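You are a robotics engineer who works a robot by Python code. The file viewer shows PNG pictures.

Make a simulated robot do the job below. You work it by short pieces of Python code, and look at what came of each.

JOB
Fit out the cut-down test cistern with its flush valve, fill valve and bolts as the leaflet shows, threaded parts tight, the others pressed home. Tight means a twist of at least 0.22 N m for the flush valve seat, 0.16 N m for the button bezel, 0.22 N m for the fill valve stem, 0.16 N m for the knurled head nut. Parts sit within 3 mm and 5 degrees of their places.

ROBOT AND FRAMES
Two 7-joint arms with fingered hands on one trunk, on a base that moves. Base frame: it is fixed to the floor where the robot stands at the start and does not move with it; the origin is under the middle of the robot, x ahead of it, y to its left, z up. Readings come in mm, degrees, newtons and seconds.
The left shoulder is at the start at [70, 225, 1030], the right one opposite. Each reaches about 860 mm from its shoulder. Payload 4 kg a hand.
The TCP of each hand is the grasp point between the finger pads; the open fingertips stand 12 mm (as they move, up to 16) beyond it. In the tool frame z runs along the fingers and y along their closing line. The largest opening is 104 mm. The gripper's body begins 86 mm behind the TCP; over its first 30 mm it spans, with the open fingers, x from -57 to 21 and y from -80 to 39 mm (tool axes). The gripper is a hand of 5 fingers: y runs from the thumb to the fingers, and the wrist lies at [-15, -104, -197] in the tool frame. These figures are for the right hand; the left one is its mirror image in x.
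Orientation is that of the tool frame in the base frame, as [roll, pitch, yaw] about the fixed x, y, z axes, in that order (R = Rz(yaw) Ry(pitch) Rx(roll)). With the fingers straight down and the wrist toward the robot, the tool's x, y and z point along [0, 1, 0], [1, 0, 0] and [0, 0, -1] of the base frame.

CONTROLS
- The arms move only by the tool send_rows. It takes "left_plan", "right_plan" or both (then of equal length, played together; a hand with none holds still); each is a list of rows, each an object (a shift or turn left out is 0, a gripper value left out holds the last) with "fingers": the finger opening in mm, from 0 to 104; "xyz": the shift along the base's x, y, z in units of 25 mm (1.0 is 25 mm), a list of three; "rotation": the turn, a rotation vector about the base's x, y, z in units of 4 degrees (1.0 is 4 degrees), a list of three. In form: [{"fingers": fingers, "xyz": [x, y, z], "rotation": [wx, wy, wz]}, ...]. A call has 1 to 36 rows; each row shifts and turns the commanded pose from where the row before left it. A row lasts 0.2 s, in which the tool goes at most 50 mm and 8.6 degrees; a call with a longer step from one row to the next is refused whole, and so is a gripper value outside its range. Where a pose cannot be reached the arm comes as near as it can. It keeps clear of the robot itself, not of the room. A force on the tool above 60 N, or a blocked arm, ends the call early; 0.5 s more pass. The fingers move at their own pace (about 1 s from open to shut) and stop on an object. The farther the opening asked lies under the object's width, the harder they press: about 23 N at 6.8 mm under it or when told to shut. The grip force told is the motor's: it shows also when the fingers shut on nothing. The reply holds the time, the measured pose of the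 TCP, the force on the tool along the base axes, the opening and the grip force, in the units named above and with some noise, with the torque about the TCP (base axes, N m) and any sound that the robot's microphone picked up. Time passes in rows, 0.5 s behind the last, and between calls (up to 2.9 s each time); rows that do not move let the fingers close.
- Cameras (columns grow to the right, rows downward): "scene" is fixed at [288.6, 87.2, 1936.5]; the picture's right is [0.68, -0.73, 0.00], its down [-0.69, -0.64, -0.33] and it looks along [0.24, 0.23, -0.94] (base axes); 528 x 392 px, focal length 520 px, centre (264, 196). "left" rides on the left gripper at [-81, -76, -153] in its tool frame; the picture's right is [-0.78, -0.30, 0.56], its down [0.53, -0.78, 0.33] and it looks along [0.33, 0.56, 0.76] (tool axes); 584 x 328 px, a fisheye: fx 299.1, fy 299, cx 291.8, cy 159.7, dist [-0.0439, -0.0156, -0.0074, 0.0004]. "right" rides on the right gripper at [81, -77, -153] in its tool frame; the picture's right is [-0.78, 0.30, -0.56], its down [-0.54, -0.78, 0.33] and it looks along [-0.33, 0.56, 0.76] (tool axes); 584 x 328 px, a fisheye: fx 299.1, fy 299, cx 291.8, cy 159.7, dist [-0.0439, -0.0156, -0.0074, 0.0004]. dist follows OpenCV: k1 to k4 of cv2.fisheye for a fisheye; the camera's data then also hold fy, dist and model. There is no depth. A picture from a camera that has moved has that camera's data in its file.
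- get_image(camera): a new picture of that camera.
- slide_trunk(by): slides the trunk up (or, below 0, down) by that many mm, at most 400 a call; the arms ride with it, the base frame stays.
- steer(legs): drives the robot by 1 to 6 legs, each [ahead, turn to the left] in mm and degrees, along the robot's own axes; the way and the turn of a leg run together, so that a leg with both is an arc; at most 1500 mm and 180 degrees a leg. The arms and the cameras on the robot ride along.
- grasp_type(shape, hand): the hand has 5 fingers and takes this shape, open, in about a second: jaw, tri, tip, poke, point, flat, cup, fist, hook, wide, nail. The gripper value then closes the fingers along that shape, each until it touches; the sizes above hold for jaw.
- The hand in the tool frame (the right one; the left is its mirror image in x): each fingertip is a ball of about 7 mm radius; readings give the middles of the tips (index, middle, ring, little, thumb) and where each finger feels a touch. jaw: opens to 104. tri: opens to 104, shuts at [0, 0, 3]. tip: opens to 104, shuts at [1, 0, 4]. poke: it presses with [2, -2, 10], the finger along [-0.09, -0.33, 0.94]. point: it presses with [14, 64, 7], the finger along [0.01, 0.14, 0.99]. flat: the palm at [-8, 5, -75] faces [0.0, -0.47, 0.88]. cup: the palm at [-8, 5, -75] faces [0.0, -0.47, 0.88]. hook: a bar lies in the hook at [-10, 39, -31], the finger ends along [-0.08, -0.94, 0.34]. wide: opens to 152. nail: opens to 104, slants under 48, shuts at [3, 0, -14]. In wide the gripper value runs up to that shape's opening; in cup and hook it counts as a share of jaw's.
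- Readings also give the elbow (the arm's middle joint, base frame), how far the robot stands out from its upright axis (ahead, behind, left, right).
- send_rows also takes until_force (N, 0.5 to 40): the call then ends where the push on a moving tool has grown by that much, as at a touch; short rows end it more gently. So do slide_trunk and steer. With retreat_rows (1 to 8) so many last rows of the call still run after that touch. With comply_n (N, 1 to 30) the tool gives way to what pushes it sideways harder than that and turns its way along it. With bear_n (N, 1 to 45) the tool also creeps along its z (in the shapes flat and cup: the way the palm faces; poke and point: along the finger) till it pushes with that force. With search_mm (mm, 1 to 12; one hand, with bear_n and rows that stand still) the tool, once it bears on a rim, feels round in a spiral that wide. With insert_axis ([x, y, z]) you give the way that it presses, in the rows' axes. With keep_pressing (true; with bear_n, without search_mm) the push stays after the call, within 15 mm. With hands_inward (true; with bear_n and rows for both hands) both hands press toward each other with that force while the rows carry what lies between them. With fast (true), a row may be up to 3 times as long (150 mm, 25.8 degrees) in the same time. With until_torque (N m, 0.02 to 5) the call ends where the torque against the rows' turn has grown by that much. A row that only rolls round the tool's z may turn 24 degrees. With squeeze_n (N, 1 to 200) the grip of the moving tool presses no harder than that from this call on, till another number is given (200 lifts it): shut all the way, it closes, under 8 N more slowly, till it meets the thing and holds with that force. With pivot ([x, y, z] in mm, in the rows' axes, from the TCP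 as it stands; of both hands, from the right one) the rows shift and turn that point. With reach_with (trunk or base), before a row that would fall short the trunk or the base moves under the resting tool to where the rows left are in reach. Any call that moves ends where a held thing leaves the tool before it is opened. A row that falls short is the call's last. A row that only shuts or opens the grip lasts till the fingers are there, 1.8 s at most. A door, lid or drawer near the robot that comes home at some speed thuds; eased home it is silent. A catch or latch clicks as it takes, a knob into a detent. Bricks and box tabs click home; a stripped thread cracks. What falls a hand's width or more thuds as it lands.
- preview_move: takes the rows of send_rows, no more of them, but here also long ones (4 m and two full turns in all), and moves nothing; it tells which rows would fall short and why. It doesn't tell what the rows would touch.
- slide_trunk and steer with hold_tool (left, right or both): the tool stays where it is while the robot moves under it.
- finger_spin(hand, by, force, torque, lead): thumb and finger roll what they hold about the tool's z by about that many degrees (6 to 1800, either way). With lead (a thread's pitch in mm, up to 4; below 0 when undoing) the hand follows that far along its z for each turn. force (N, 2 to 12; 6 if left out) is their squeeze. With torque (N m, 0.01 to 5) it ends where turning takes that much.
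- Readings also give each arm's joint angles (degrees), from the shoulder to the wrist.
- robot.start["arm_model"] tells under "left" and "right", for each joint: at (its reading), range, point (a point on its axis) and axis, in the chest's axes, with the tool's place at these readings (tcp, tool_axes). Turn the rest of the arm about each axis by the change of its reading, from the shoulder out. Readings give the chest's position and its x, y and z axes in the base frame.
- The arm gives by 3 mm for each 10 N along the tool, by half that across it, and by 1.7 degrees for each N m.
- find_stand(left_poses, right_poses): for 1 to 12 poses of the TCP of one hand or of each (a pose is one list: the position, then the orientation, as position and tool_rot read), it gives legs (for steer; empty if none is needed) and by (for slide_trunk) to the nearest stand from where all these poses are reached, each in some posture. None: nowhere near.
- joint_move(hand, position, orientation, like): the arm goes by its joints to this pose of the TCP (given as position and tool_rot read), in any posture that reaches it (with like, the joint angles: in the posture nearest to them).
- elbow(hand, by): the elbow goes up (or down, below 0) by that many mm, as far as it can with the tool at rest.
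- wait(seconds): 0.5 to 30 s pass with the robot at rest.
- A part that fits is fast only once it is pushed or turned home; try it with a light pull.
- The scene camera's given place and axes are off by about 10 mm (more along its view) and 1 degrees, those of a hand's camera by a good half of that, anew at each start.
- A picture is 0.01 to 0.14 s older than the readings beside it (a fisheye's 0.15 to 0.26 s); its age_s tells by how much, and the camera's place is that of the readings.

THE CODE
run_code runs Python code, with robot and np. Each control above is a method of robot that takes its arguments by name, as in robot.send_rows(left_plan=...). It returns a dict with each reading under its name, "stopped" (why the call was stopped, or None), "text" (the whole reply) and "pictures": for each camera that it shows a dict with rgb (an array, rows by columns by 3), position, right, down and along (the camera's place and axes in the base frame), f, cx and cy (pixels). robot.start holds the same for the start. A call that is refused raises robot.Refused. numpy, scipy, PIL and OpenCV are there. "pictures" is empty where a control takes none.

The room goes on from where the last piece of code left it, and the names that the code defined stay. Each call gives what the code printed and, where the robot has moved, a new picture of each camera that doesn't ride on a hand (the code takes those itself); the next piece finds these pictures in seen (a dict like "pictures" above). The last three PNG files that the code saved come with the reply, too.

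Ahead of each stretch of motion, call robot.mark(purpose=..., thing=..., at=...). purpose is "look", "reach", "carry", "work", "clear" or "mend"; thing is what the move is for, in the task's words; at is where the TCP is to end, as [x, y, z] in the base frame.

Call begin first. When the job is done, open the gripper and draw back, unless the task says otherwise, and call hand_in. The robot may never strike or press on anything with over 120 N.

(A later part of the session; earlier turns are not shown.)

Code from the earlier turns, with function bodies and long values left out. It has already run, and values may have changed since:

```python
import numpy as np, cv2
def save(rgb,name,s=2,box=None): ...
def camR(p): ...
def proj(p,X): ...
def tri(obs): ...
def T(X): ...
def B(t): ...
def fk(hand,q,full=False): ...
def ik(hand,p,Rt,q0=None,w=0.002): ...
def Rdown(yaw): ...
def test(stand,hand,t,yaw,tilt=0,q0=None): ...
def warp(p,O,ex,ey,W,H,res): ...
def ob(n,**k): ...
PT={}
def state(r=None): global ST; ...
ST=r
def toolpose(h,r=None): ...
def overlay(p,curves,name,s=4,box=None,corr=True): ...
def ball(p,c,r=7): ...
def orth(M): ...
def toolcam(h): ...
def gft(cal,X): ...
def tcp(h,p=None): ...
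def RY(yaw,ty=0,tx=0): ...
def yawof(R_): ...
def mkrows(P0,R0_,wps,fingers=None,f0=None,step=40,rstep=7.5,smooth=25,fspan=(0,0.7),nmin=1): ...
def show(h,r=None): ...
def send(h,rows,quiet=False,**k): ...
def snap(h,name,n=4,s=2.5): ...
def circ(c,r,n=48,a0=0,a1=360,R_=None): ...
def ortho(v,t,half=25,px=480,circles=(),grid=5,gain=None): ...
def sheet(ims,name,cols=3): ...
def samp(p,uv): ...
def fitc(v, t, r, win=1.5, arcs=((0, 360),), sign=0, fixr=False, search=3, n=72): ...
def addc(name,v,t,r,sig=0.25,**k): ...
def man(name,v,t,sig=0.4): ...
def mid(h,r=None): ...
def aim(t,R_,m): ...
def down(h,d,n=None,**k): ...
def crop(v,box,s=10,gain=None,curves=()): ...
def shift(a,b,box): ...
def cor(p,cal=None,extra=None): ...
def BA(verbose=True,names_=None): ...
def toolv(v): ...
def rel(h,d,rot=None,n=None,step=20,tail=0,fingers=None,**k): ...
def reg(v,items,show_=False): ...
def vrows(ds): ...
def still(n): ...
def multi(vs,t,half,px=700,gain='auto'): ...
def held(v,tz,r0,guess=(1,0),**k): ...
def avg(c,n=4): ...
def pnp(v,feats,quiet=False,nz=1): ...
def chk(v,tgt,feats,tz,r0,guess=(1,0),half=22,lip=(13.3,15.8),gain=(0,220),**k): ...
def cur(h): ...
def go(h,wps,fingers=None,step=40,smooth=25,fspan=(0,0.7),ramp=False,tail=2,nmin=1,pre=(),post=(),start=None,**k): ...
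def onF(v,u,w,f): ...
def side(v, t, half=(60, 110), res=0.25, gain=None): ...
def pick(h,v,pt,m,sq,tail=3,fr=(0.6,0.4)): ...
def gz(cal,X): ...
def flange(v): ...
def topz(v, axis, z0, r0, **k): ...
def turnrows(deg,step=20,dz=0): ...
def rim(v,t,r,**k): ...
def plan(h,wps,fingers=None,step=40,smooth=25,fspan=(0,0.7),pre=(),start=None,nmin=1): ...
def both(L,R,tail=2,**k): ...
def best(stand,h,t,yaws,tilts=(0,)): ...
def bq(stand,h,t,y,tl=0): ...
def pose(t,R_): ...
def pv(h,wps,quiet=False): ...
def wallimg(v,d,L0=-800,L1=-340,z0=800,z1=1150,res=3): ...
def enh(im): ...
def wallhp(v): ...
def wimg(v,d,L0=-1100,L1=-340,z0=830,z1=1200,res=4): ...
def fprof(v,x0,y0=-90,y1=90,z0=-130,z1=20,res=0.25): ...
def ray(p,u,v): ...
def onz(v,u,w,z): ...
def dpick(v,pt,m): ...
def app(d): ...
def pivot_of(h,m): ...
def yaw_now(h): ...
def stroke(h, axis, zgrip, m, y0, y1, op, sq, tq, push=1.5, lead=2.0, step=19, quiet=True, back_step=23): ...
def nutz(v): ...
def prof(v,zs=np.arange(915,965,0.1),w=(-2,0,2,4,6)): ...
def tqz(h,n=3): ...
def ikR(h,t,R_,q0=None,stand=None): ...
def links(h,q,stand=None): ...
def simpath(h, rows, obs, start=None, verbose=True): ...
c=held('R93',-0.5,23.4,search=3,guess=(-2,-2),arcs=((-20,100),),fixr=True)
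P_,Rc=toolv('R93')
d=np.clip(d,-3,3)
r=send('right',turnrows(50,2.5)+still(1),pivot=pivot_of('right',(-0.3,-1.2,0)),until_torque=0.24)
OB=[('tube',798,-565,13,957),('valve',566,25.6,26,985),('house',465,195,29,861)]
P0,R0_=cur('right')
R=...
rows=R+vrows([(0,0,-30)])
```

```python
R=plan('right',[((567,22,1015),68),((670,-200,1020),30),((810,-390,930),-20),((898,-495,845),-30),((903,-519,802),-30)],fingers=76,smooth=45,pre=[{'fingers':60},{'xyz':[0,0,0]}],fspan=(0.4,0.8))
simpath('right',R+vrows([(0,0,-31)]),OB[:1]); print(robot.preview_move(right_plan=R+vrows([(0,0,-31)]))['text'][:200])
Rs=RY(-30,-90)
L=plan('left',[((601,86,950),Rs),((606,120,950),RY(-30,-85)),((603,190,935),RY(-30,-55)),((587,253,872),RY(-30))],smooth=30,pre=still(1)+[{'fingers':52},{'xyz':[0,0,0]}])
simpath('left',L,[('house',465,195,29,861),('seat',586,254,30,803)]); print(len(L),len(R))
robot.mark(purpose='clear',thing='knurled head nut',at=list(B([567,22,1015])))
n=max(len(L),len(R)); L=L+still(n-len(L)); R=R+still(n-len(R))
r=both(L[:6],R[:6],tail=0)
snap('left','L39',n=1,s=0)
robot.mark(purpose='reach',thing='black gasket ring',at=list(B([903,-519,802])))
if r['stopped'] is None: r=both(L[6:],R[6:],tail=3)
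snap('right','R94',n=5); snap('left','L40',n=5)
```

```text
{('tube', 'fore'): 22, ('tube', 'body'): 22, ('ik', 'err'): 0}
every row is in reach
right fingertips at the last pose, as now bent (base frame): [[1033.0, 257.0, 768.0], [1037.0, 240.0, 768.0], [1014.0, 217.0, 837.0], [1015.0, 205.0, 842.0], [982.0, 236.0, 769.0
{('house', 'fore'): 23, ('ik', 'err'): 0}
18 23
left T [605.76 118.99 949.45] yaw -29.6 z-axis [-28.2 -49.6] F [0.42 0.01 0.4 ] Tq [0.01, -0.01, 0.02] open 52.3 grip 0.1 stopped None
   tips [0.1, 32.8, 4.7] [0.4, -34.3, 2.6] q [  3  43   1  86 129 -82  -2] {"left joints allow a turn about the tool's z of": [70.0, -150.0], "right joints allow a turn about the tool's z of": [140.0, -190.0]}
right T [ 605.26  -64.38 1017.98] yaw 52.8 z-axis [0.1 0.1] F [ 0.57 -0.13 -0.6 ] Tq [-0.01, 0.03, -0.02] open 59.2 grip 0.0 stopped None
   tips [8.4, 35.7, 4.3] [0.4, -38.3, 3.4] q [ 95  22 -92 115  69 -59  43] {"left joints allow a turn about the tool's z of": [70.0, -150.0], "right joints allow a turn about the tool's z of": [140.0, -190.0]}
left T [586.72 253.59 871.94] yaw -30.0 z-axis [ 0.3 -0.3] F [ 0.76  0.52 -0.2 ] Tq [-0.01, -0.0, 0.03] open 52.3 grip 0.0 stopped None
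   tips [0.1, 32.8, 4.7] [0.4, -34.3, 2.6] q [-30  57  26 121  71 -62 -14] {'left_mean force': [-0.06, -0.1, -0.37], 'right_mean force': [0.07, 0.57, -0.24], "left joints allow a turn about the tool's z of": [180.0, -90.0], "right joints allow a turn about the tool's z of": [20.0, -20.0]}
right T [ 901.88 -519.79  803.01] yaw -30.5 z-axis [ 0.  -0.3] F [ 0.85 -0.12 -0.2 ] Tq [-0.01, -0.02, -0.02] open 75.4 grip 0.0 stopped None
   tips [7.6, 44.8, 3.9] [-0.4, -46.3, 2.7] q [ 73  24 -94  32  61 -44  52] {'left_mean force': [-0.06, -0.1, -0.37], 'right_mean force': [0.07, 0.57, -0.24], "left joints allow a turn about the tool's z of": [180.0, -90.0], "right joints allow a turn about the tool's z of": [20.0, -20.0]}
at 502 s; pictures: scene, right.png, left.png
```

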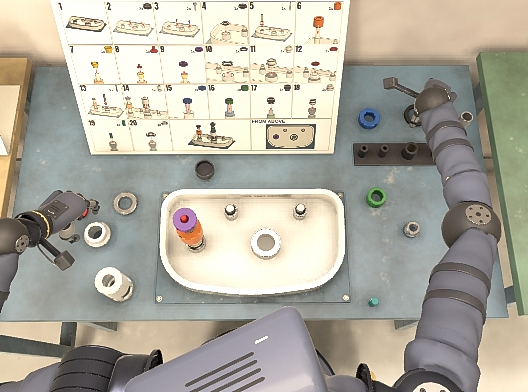

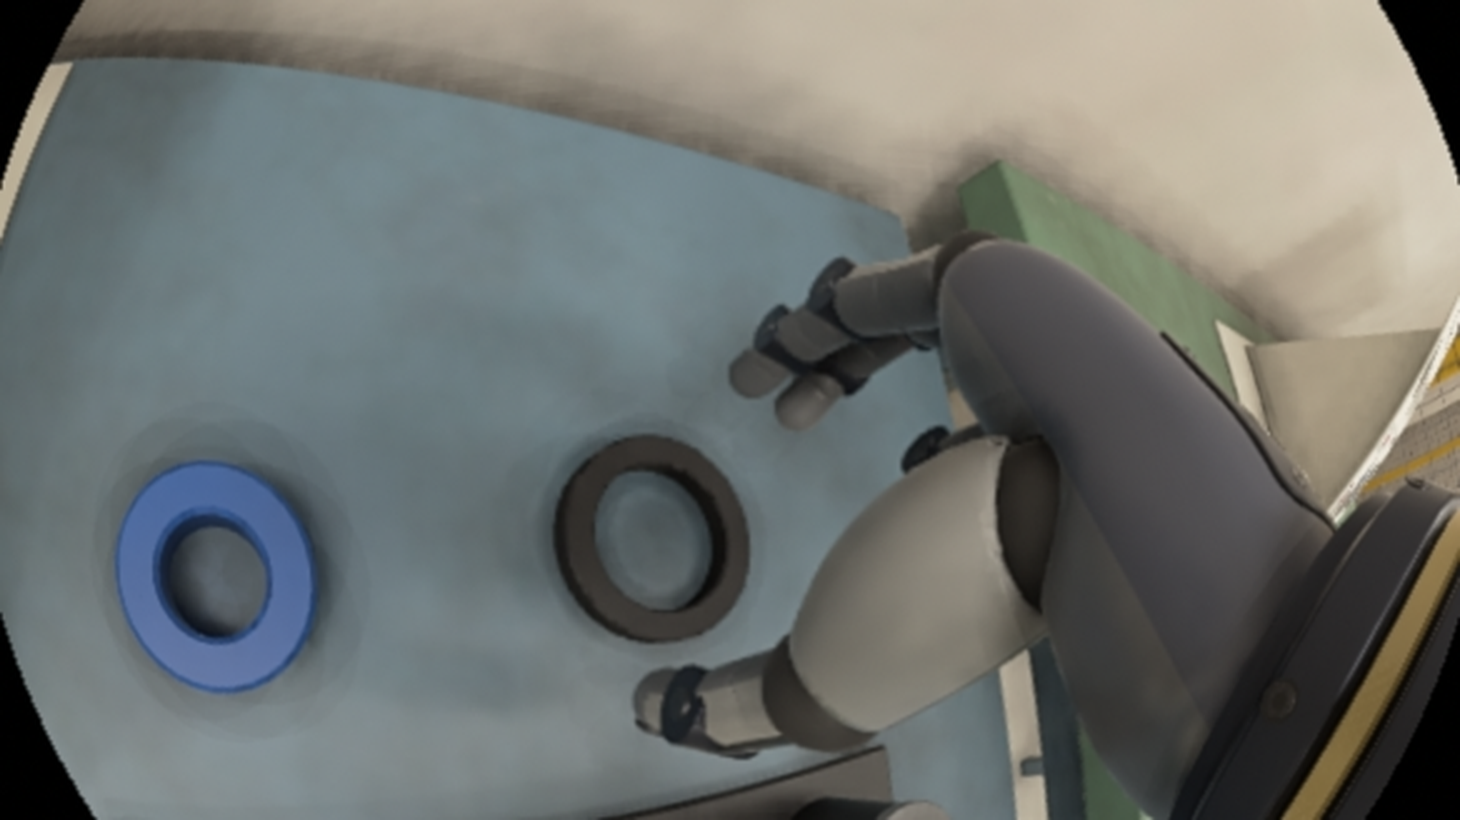

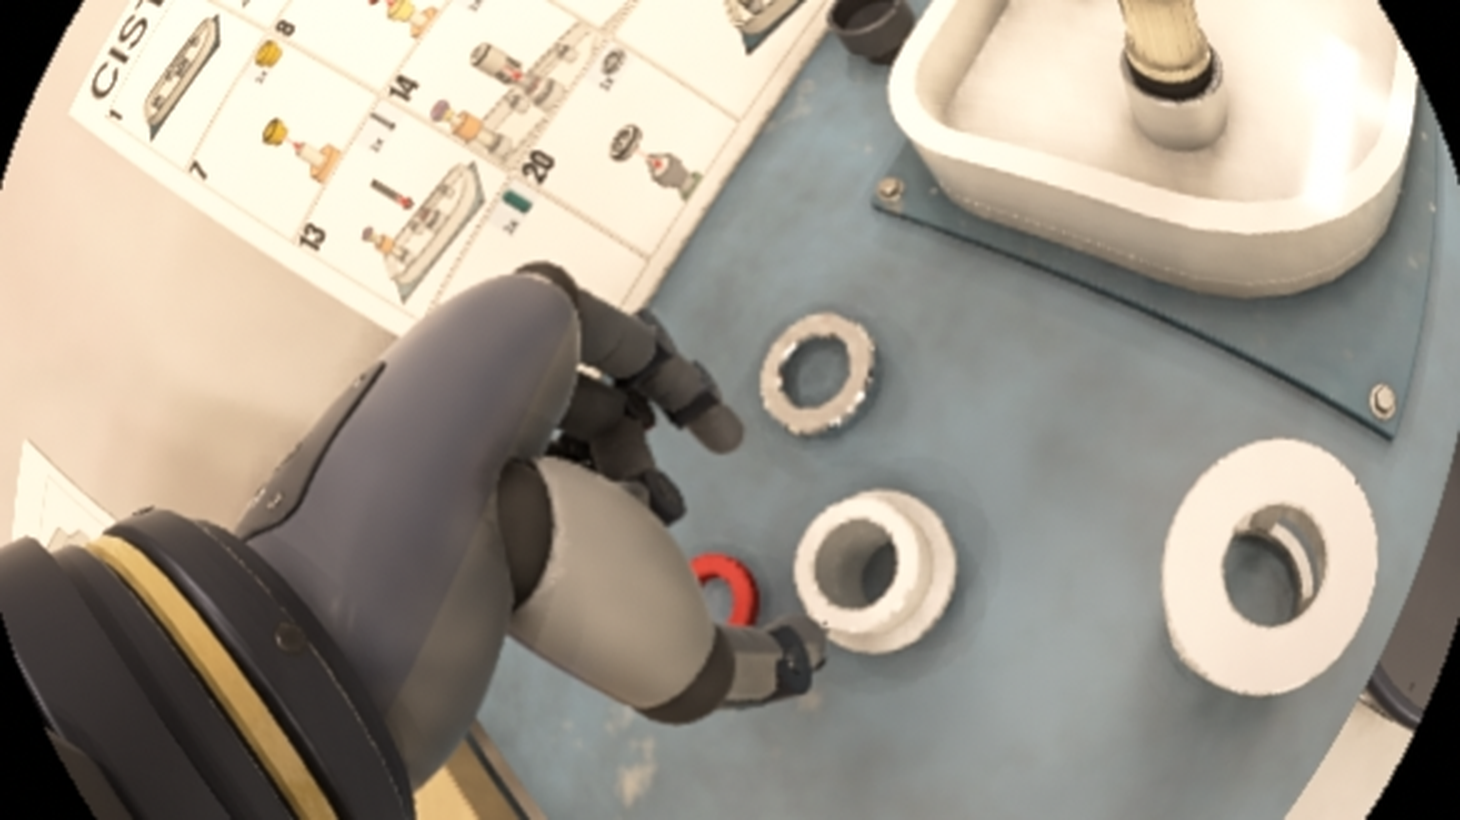

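```python
a=side('L39',(566,25.6,945),(45,45),0.15)
addc('blue','R94',T(PT['blue']),14.5,search=2)
print(fitc('R94',T(PT['blue']),26,search=2))
print('gasket inner near',fitc('R94',(904,-520,767),21.5,search=4,sign=-1,arcs=((20,180),)))
print('gasket outer far',fitc('R94',(904,-520,767),29.5,search=4,sign=1,arcs=((-160,0),)))
print('gasket inner far bottom',fitc('R94',(904,-520,759.5),21.5,search=4,sign=-1,arcs=((-150,-10),)))
print('gasket outer near bottom',fitc('R94',(904,-520,759.5),29.5,search=4,sign=1,arcs=((30,170),)))
pnp('L40',['house','bezel'])
print(fitc('L40',(586,254,802),15.9,search=4,sign=1))
sheet([a,ortho('R94',(904,-520,767),37.5,600,gain=(20,140))],'a.png',2)
```

```text
blue R94 [ 891.96 -396.6   776.77] r 14.61 rms 0.45
(array([ 892.91, -396.33,  776.77]), np.float64(24.84812087905092), 0.15151094796214673)
gasket inner near (array([ 905.28, -519.83,  767.  ]), np.float64(21.09260982421766), 0.24933040378619398)
gasket outer far (array([ 905.24, -520.1 ,  767.  ]), np.float64(30.125204619192907), 0.14326471113567063)
gasket inner far bottom (array([ 905.13, -519.86,  759.5 ]), np.float64(21.219900327846947), 0.16001354185532332)
gasket outer near bottom (array([ 905.12, -519.34,  759.5 ]), np.float64(29.793247836750442), 0.11661172544284468)
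   house [-0.05 -0.11  0.  ] r 13.67 rms 0.19
   bezel [0.18 0.39 0.  ] r 27.92 rms 0.48
  shift [-0.04  0.19 -0.95] cost 7.7 tool [586.63 253.44 870.89]
(array([587.06, 254.36, 802.  ]), np.float64(15.76546891935623), 0.18716755095528295)
at 502 s; pictures: a.png
```

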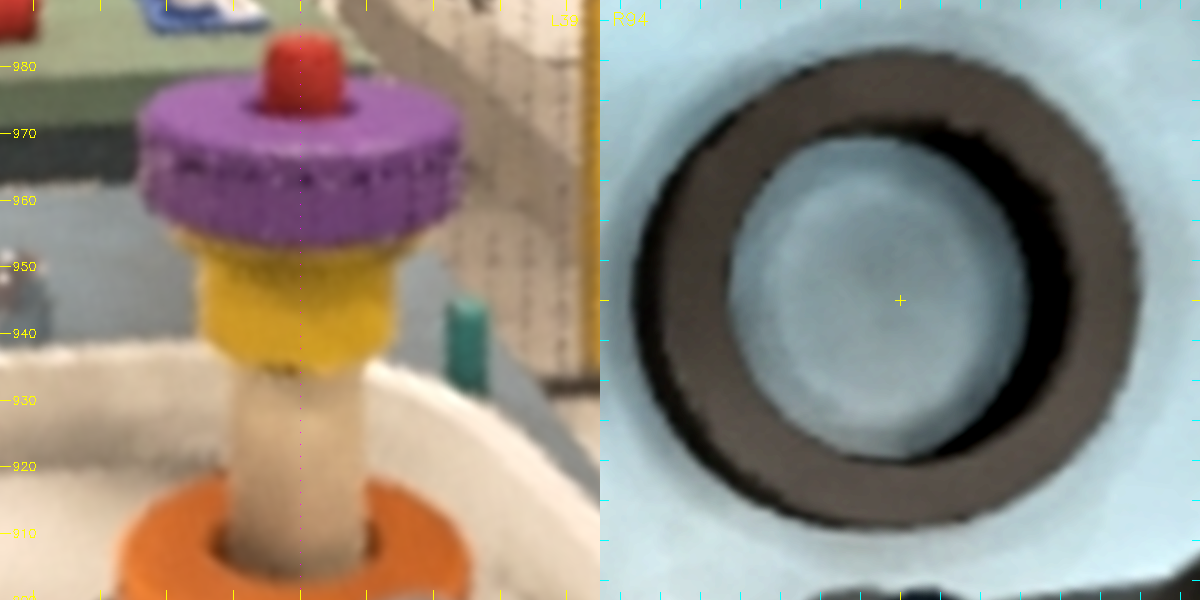

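```python
robot.mark(purpose='reach',thing='black gasket ring and flush valve seat',at=list(B([905.7,-520.2,771])))
state(robot.grasp_type(shape='tri',hand='left'))
dR=dpick('R94',(905.2,-519.9,767.4),(0,-1.0,3.6)); dL=dpick('L40',(587,254.3,797),(0,-1.2,3.5)); print(dR,dL)
L=vrows([dL*np.array(f) for f in ((.5,.5,.3),(.5,.5,.35),(0,0,.25),(0,0,.1))]); L[0]['fingers']=62
R=vrows([dR*np.array(f) for f in ((.5,.5,.3),(.5,.5,.35),(0,0,.25),(0,0,.1))]); R[2]['fingers']=70
r=both(L,R,tail=2)
snap('right','R95',s=0); snap('left','L41',s=0)
print(fitc('R95',(905.2,-519.9,767),21.15,search=3,sign=-1,arcs=((20,180),),fixr=True),T(toolv('R95')[0]))
sheet([crop('R95',(200,130,380,310),4),crop('L41',(220,130,400,310),4)],'a.png',2)
```

```text
[  4.18  -0.59 -32.01] [  1.39   0.28 -70.38]
left T [588.42 255.35 800.25] yaw -29.9 z-axis [ 0.3 -0.4] F [ 0.13  0.29 -0.9 ] Tq [-0.04, -0.01, 0.02] open 62.5 grip 0.1 stopped None
   tips [-9.1, 37.7, 3.9] [-0.1, -39.3, 3.0] q [-27  54  16 114  66 -54 -20] {'left_mean force': [0.03, -0.11, -0.01], 'right_mean force': [0.06, 0.34, 1.77], 'right_touch': [None, [-10.7, 42.3, 12.0], None, None, [4.3, -48.3, 11.8]], "left joints allow a turn about the tool's z of": [180.0, -150.0], "right joints allow a turn about the tool's z of": [0.0, -10.0]}
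right T [ 906.56 -519.94  772.  ] yaw -30.5 z-axis [ 0.4 -0.4] F [ 1.51 -0.74  2.6 ] Tq [-0.03, -0.04, 0.0] open 70.3 grip 0.0 stopped None
   tips [7.9, 42.0, 4.4] [-0.3, -42.9, 2.9] q [ 69  14 -90  10  68 -37  38] {'left_mean force': [0.03, -0.11, -0.01], 'right_mean force': [0.06, 0.34, 1.77], 'right_touch': [None, [-10.7, 42.3, 12.0], None, None, [4.3, -48.3, 11.8]], "left joints allow a turn about the tool's z of": [180.0, -150.0], "right joints allow a turn about the tool's z of": [0.0, -10.0]}
(array([ 905.99, -520.19,  767.  ]), 21.15, 0.24441670723777106) [ 906.56 -519.94  772.  ]
at 504 s; pictures: scene, a.png
```

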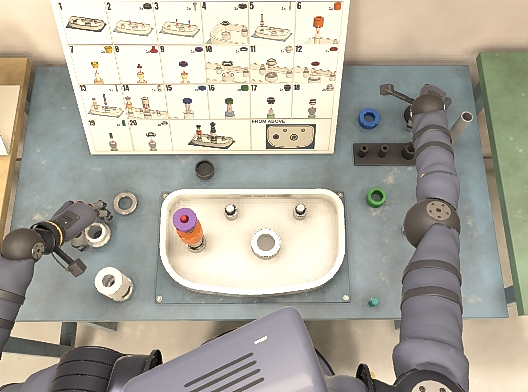

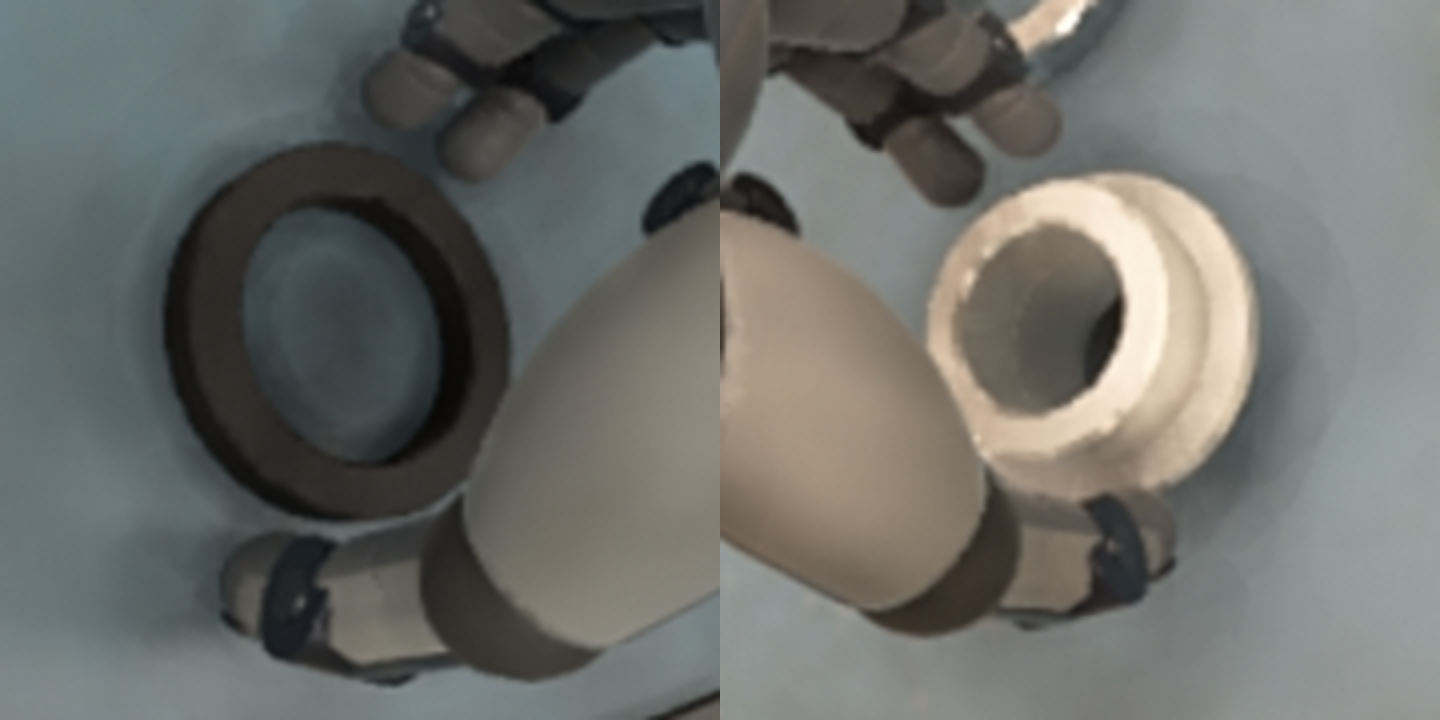

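```python
r=both([{'xyz':[0,0,0]},{'fingers':0}],[{'xyz':[0,0,0.6/25]},{'fingers':0}],tail=2,squeeze_n=9)
snap('right','R96',s=0); snap('left','L42',s=0)
held('R96',5.0,21.15,search=3,sign=-1,arcs=((20,180),),fixr=True); held('L42',-1.8,15.9,search=3,sign=1)
sheet([crop('R96',(200,130,380,310),4),crop('L42',(220,130,400,310),4)],'a.png',2)
```

```text
left T [588.65 255.18 800.46] yaw -29.9 z-axis [ 0.3 -0.4] F [0.35 0.08 0.3 ] Tq [0.01, -0.01, 0.0] open 37.7 grip 8.4 stopped None
   tips [-9.4, 25.4, 4.3] [0.1, -29.9, 2.8] q [-27  54  16 114  66 -54 -20] {'left_mean force': [0.06, -0.07, -0.18], 'left_touch': [[-9.0, 20.9, 3.6], [7.2, 20.3, 3.6], None, None, [-1.1, -24.0, 2.3]], 'right_mean force': [0.4, 0.1, 1.2], 'right_touch': [[7.1, 29.2, 5.2], [-6.8, 28.7, 3.8], None, None, [-0.3, -30.4, 3.5]], "left joints allow a turn about the tool's z of": [180.0, -150.0], "right joints allow a turn about the tool's z of": [0.0, -10.0]}
right T [ 904.91 -520.3   770.94] yaw -30.6 z-axis [ 0.1 -0.1] F [-0.92 -0.1   0.9 ] Tq [0.0, -0.06, -0.02] open 52.0 grip 9.2 stopped None
   tips [8.5, 32.9, 3.7] [0.6, -36.1, 3.5] q [ 69  14 -90  10  68 -37  38] {'left_mean force': [0.06, -0.07, -0.18], 'left_touch': [[-9.0, 20.9, 3.6], [7.2, 20.3, 3.6], None, None, [-1.1, -24.0, 2.3]], 'right_mean force': [0.4, 0.1, 1.2], 'right_touch': [[7.1, 29.2, 5.2], [-6.8, 28.7, 3.8], None, None, [-0.3, -30.4, 3.5]], "left joints allow a turn about the tool's z of": [180.0, -150.0], "right joints allow a turn about the tool's z of": [0.0, -10.0]}
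R96 tool [ 904.91 -520.3   770.94] part [ 903.82 -520.4   765.94] r 21.15 rms 0.28 in tool [-0.64 -0.9   5.  ]
L42 tool [588.65 255.18 800.46] part [586.3  255.13 802.26] r 15.83 rms 0.31 in tool [-1.22 -1.99 -1.81]
at 507 s; pictures: scene, a.png
```

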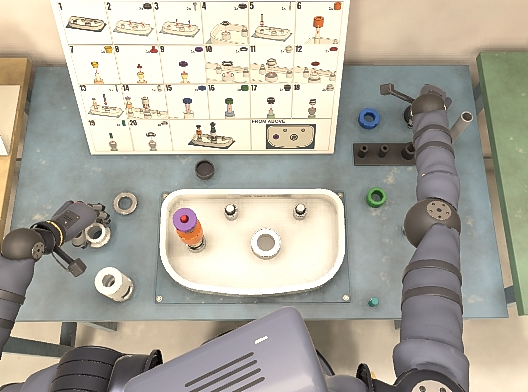

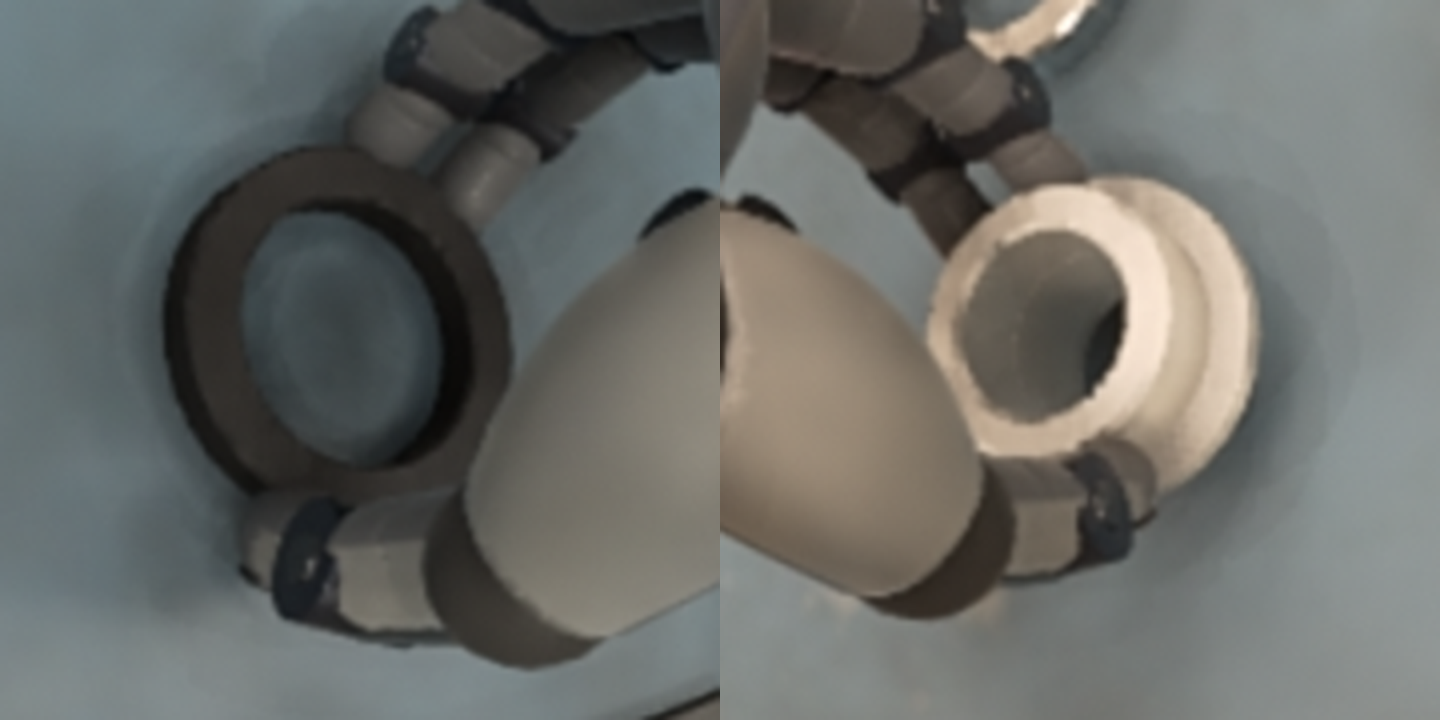

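```python
robot.mark(purpose='carry',thing='black gasket ring',at=list(B([561.5,-134,820])))
R=plan('right',[((903,-518,810),-30),((885,-480,865),-30),((770,-365,905),-10),((610,-185,885),18),((561.8,-134,838),25)],smooth=40,step=38)
L=plan('left',[((589,255,850),-30),((610,205,985),-25)],smooth=40,step=20)
simpath('right',R,OB); print(len(L),len(R))
r=both(L,R,tail=3)
snap('right','R97',n=5)
```

```text
{('tube', 'fore'): 36, ('tube', 'body'): 24, ('ik', 'err'): 0}
11 17
left T [609.41 203.65 985.64] yaw -25.2 z-axis [-0.2  0.4] F [ 0.37 -0.48 -0.7 ] Tq [-0.02, -0.01, 0.04] open 38.5 grip 8.8 stopped None
   tips [-9.4, 25.4, 4.3] [-1.1, -30.1, 2.7] q [-13  72  21 129  74 -71  12] {'left_mean force': [-0.55, -0.11, -0.31], 'left_touch': [[-9.2, 20.9, 3.5], [7.3, 19.7, 3.4], None, None, [-1.5, -24.5, 3.0]], 'right_mean force': [-0.04, 0.2, -0.19], 'right_touch': [[7.0, 27.2, 4.4], [-7.0, 27.9, 4.2], None, None, [0.3, -29.8, 2.7]], "left joints allow a turn about the tool's z of": [200.0, -70.0], "right joints allow a turn about the tool's z of": [100.0, -60.0]}
right T [ 562.45 -133.35  836.88] yaw 25.2 z-axis [-0.1 -0.1] F [ 0.51 -0.48 -0.6 ] Tq [0.0, -0.01, 0.0] open 52.0 grip 9.0 stopped None
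   tips [8.5, 32.9, 3.7] [0.6, -36.1, 3.5] q [  74   27 -107  125   27  -71   84] {'left_mean force': [-0.55, -0.11, -0.31], 'left_touch': [[-9.2, 20.9, 3.5], [7.3, 19.7, 3.4], None, None, [-1.5, -24.5, 3.0]], 'right_mean force': [-0.04, 0.2, -0.19], 'right_touch': [[7.0, 27.2, 4.4], [-7.0, 27.9, 4.2], None, None, [0.3, -29.8, 2.7]], "left joints allow a turn about the tool's z of": [200.0, -70.0], "right joints allow a turn about the tool's z of": [100.0, -60.0]}
at 511 s; pictures: scene, right.png
```

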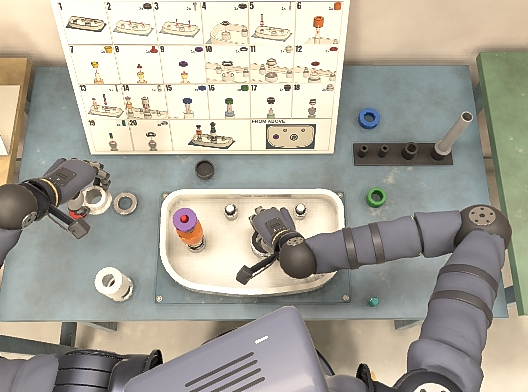

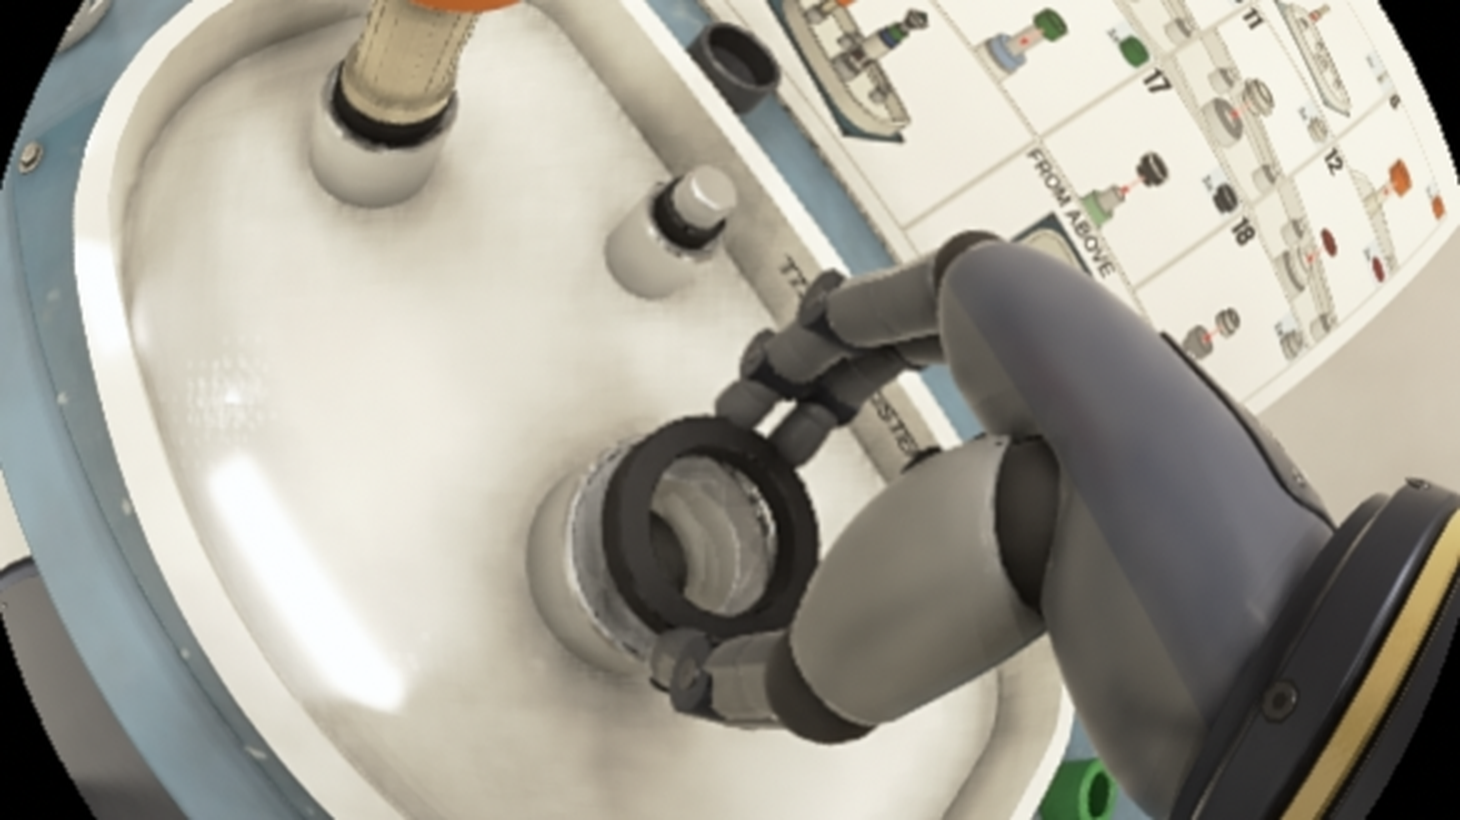

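```python
pnp('R97',['b2top'])
AXC=np.array(T(PT['bossC'])); print(AXC)
def gask(v):
    P_,Rc=toolv(v); y=yawof(Rc); tp=T(P_); zt=tp[2]-4.5
    out=[]
    for nm,z,r_,sg,arc in (('in near top',zt,21.15,-1,(y+50,y+210)),('out far top',zt,30,1,(y-60,y-25)),('out far top2',zt,30,1,(y+30,y+80)),('in far bot',zt-7.5,21.15,-1,(y-120,y+20)),('out near bot',zt-7.5,30,1,(y+70,y+160))):
        if 'out far' in nm: continue
        t,r2,e=fitc(v,(tp[0],tp[1],z),r_,search=3,sign=sg,arcs=(arc,),fixr=True); print(nm,t,e,Rc.T@(B(t)-P_)); out.append(t)
    return out
o=gask('R97')
print(fitc('R97',AXC,20.8,search=2,arcs=((-90,40),)))
sheet([ortho('R97',AXC,45,600,circles=[(*AXC,20.8),(*AXC,32),(AXC[0],AXC[1],AXC[2]+1.5,34)]),ortho('R97',o[0],45,600,circles=[(*o[0],21.15),(*o[0],30),(o[0][0],o[0][1],o[0][2]-7.5,30),(o[0][0],o[0][1],o[0][2]-7.5,21.15)],gain=(10,160))],'a.png',2)
```

```text
b2top [0.02 0.01 0.  ] r 8.52 rms 0.31
  shift [-0.14 -0.18 -0.21] cost 0.2 tool [ 562.27 -133.56  836.66]
[ 561.02 -134.61  806.92]
in near top [ 561.33 -134.08  832.16] 0.3097177772881445 [-0.06 -1.06  4.5 ]
in far bot [ 561.65 -134.41  824.66] 0.2567763677429004 [-0.5 -0.9 12. ]
out near bot [ 561.06 -134.1   824.66] 0.14292436796368674 [ 0.03 -1.3  12.  ]
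(array([ 563.2 , -136.57,  806.92]), np.float64(18.877159890906558), 0.5179063038603832)
at 511 s; pictures: a.png
```

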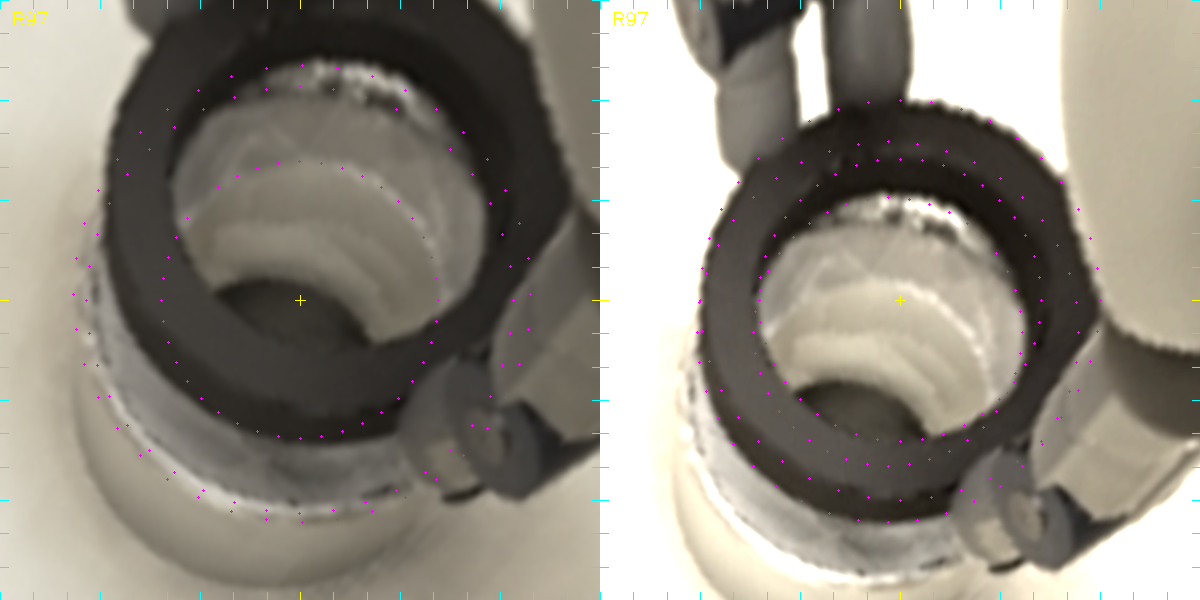

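```python
r=send('right',vrows([(-0.3,-0.4,-6),(0,0,-5),(0,0,-3)]+[(0,0,-1.5)]*6),until_force=2.5)
state(robot.wait(seconds=0.5)); show('right')
snap('right','R98',n=5,s=0); pnp('R98',['b2top']); o=gask('R98')
sheet([ortho('R98',AXC,45,600,circles=[(*AXC,20.8),(*AXC,30),(AXC[0],AXC[1],AXC[2]+1.5,33.5)]),crop('R98',(200,140,350,290),4)],'a.png',2)
```

```text
right T [ 561.66 -133.24  820.49] yaw 25.2 z-axis [-0.1  0. ] F [ 0.71 -0.26  0.9 ] Tq [0.02, -0.02, -0.08] open 52.0 grip 8.9 stopped stopped in row 7 (right hand): the force on the tool changed by as much as was asked; the commanded pose now lies on the row's line, as far along as the tool got
   tips [8.6, 32.6, 4.2] [0.6, -36.1, 3.5] q [  72   27 -108  123   24  -70   84] {'left_touch': [[-7.9, 20.7, 3.5], [8.1, 20.0, 3.2], None, None, [-0.8, -25.8, 2.8]], 'right_touch': [[7.1, 28.4, 4.0], [-6.6, 28.4, 5.0], None, None, [-0.6, -29.9, 3.1]], "right joints allow a turn about the tool's z of": [100.0, -60.0], 'stopped in row 7 (right hand)': "the force on the tool changed by as much as was asked; the commanded pose now lies on the row's line, as far along as the tool got"}
right T [ 561.62 -133.25  820.47] yaw 25.2 z-axis [-0.1  0. ] F [-1.12 -0.31  1.3 ] Tq [0.02, -0.06, 0.02] open 52.0 grip 8.9 stopped None
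   tips [8.6, 32.6, 4.2] [0.6, -36.1, 3.5] q [  72   27 -108  123   24  -70   84] {'left_mean force': [-0.08, 0.04, -0.54], 'left_touch': [[-8.0, 21.2, 4.0], [8.2, 19.4, 4.1], None, None, [-1.5, -24.9, 2.6]], 'right_mean force': [-0.09, -0.51, 1.04], 'right_touch': [[7.5, 27.4, 3.6], [-6.9, 27.6, 5.0], None, None, [-0.2, -30.3, 3.0]]}
   b2top [-0.04  0.01  0.  ] r 8.59 rms 0.44
  shift [ 0.23 -0.15  0.25] cost 0.4 tool [ 561.89 -133.42  820.74]
in near top [ 560.9  -134.06  816.24] 0.30120222341285624 [-0.16 -1.17  4.5 ]
in far bot [ 560.94 -134.38  808.74] 0.17800268806384775 [-0.47 -1.26 12.  ]
out near bot [ 559.83 -133.69  808.74] 0.24756507276188627 [ 0.63 -1.97 12.  ]
at 513 s; pictures: scene, a.png
```

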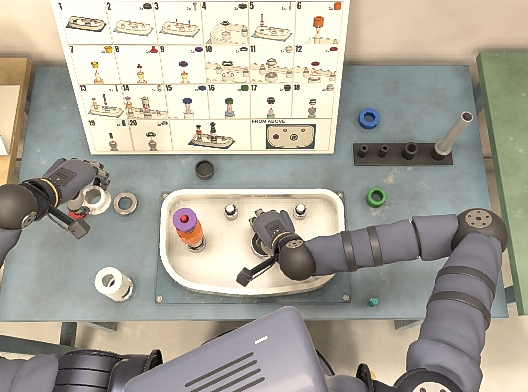

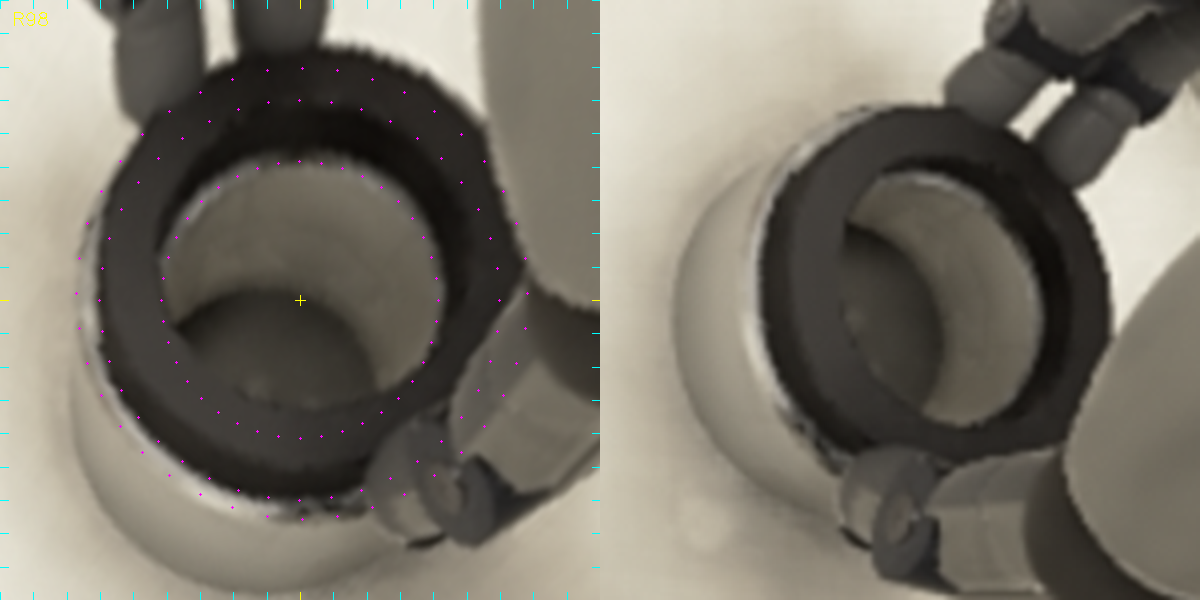

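```python
robot.mark(purpose='work',thing='black gasket ring',at=list(B([561.8,-134,819])))
r=send('right',vrows([(0.2,-0.7,-0.3),(0,0,-1),(0,0,-1),(0,0,-0.7)])+still(3))
snap('right','R99',n=5,s=0); pnp('R99',['b2top']); o=gask('R99')
sheet([ortho('R99',AXC,45,600,circles=[(*AXC,20.8),(*AXC,30),(AXC[0],AXC[1],AXC[2]+1.5,33.5)]),crop('R99',(200,140,350,290),4)],'a.png',2)
```

```text
right T [ 562.69 -134.41  820.68] yaw 25.2 z-axis [0.3 0.1] F [-0.33 -0.93  5.3 ] Tq [0.01, -0.15, -0.04] open 52.1 grip 9.1 stopped None
   tips [8.0, 32.5, 3.6] [0.6, -36.1, 3.5] q [  72   27 -108  123   24  -70   84] {'left_mean force': [-0.19, 0.01, -0.07], 'left_touch': [[-8.3, 21.1, 4.3], [8.3, 19.3, 4.1], None, None, [-1.1, -25.6, 2.3]], 'right_mean force': [0.12, -0.78, 4.65], 'right_touch': [[6.4, 28.4, 4.1], [-6.5, 28.9, 7.0], None, None, [0.6, -31.2, 3.4]], "right joints allow a turn about the tool's z of": [100.0, -60.0]}
   b2top [0.06 0.02 0.  ] r 8.63 rms 0.33
  shift [-0.33 -0.17 -0.48] cost 1.0 tool [ 562.28 -134.62  820.15]
in near top [ 560.84 -135.22  815.65] 0.26893581476801465 [ 0.07 -1.59  4.49]
in far bot [ 561.43 -135.84  808.15] 0.3326471453031188 [-0.73 -1.35 11.99]
out near bot [ 560.25 -134.24  808.15] 0.42151872650292593 [ 1.22 -1.74 11.99]
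at 515 s; pictures: scene, a.png
```

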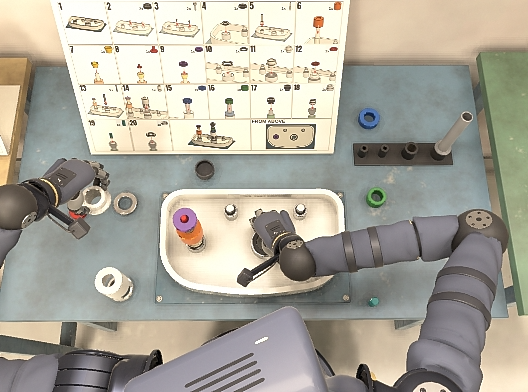

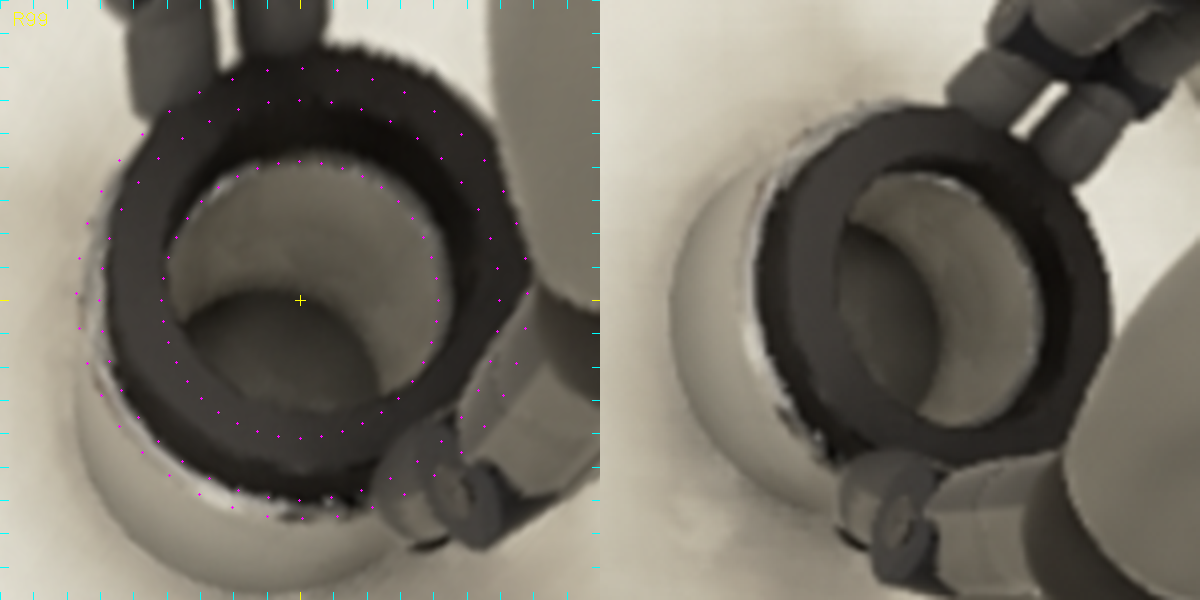

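```python
robot.mark(purpose='clear',thing='black gasket ring',at=list(B([562,-134,850])))
r=send('right',[{'xyz':[0,0,2.2/25]},{'fingers':68},{'xyz':[0,0,0]}]+vrows([(0,0,10),(0,0,16)])+still(2))
snap('right','R100',n=6,s=0); pnp('R100',['b2top'])
def gask2(v,z0=806.9):
    y=yawof(toolv(v)[1])
    for nm,z,r_,sg,arc in (('in near top',z0+7.5,21.15,-1,(y+50,y+210)),('out far top',z0+7.5,30,1,(y-130,y+30)),('in far bot',z0,21.15,-1,(y-120,y+20)),('out near bot',z0,30,1,(y+70,y+190))):
        t,r2,e=fitc(v,(AXC[0],AXC[1],z),r_,search=2,sign=sg,arcs=(arc,),fixr=True); print(nm,t-[AXC[0],AXC[1],0],e)
gask2('R100')
sheet([ortho('R100',AXC,45,600,circles=[(*AXC,20.8),(*AXC,30),(AXC[0],AXC[1],AXC[2]+7.5,30)]),crop('R100',(200,160,320,280),5)],'a.png',2)
```

```text
right T [ 561.43 -135.66  846.25] yaw 25.3 z-axis [-0.1 -0.1] F [0.84 0.17 0.1 ] Tq [-0.0, 0.01, 0.0] open 65.8 grip 0.1 stopped None
   tips [9.3, 40.1, 4.2] [0.1, -42.3, 3.1] q [  74   27 -106  126   28  -72   82] {'left_mean force': [0.08, 0.14, -0.33], 'left_touch': [[-8.1, 21.1, 4.3], [7.7, 20.1, 4.0], None, None, [-1.4, -25.1, 3.6]], 'right_mean force': [0.4, -0.62, 0.29], "right joints allow a turn about the tool's z of": [100.0, -50.0]}
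   b2top [ 0.04 -0.08  0.  ] r 8.49 rms 0.26
  shift [-0.32  0.66 -0.16] cost 1.5 tool [ 561.09 -134.88  846.05]
in near top [ -0.62  -0.83 814.4 ] 0.16937917781628975
out far top [ -0.57  -0.99 814.4 ] 0.2929524411015505
in far bot [ -0.6   -0.88 806.9 ] 0.2522909069896077
out near bot [ -0.74  -0.11 806.9 ] 0.2950759471416058
at 517 s; pictures: scene, a.png
```

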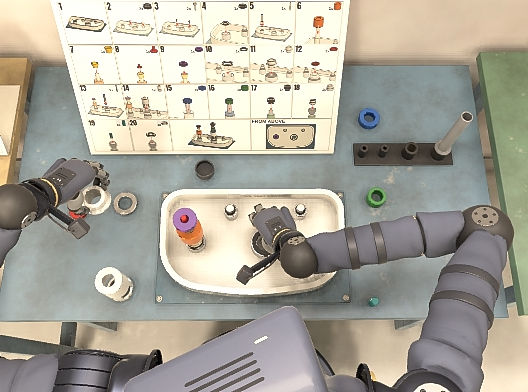

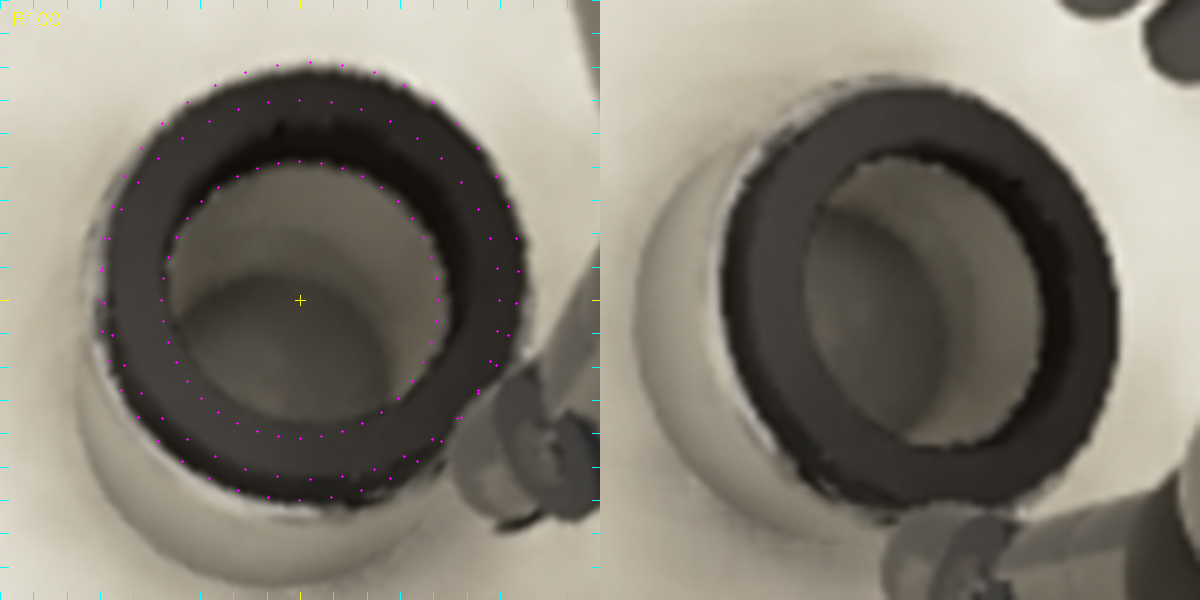

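```python
for h,ys in (('left',(60,45,30,0,-30,-50,-70)),('right',(-20,0,30,60,85,100,115,130))):
    q=None
    for y in (ys if h=='right' else ys[::-1]):
        q,e=ikR(h,(561,-134.6,830),RY(y),q); Lk=links(h,q)
        fd=min(np.hypot(max(np.hypot(X[0]-566,X[1]-25.6)-25,0),max(X[2]-980,0))-50 for X in [Lk[3]+(Lk[5]-Lk[3])*a for a in np.linspace(0,1,12)])
        print(h,y,q,e,'elbow',np.round(Lk[3]),'fore clr %.0f'%fd)
print(robot.preview_move(right_plan=turnrows(-95,8))['text'][:400])
```

```text
left -70 [45, 36, -72, 120, 48, -61, 10] 0.0 elbow [465. 270. 999.] fore clr -4
left -50 [46, 35, -77, 124, 30, -68, 39] 0.0 elbow [469. 265. 999.] fore clr 10
left -30 [48, 30, -82, 126, 19, -81, 64] 0.0 elbow [483. 238. 995.] fore clr 24
left 0 [68, 19, -104, 122, 27, -98, 110] 0.0 elbow [ 551.  175. 1067.] fore clr 27
left 30 [82, 5, -114, 113, 52, -102, 148] 0.0 elbow [ 579.   94. 1137.] fore clr 66
left 45 [84, 1, -115, 108, 64, -103, 161] 0.0 elbow [ 579.   71. 1148.] fore clr 78
left 60 [86, -3, -116, 102, 75, -102, 172] 0.0 elbow [ 577.   49. 1159.] fore clr 92
right -20 [76, 10, -111, 117, 38, -101, 130] 0.0 elbow [ 537. -403. 1105.] fore clr 108
right 0 [63, 20, -100, 122, 23, -95, 100] 0.0 elbow [ 498. -456. 1044.] fore clr 138
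right 30 [49, 30, -82, 124, 22, -77, 57] 0.0 elbow [ 439. -506.  999.] fore clr 172
right 60 [47, 34, -74, 119, 44, -62, 16] 0.0 elbow [ 424. -526. 1001.] fore clr 193
right 85 [50, 33, -74, 111, 69, -59, -19] 0.0 elbow [ 436. -522. 1011.] fore clr 195
right 100 [54, 31, -75, 106, 81, -63, -39] 0.0 elbow [ 453. -513. 1023.] fore clr 193
right 115 [58, 28, -78, 99, 91, -68, -56] 0.0 elbow [ 471. -498. 1035.] fore clr 188
right 130 [62, 24, -82, 93, 99, -74, -71] 0.0 elbow [ 490. -478. 1048.] fore clr 175
every row is in reach
right fingertips at the last pose, as now bent (base frame): [[461.0, 291.0, 843.0], [465.0, 308.0, 843.0], [516.0, 310.0, 902.0], [520.0, 321.0, 909.0], [542.0, 277.0, 844.0]]
at 517 s; pictures: scene
```

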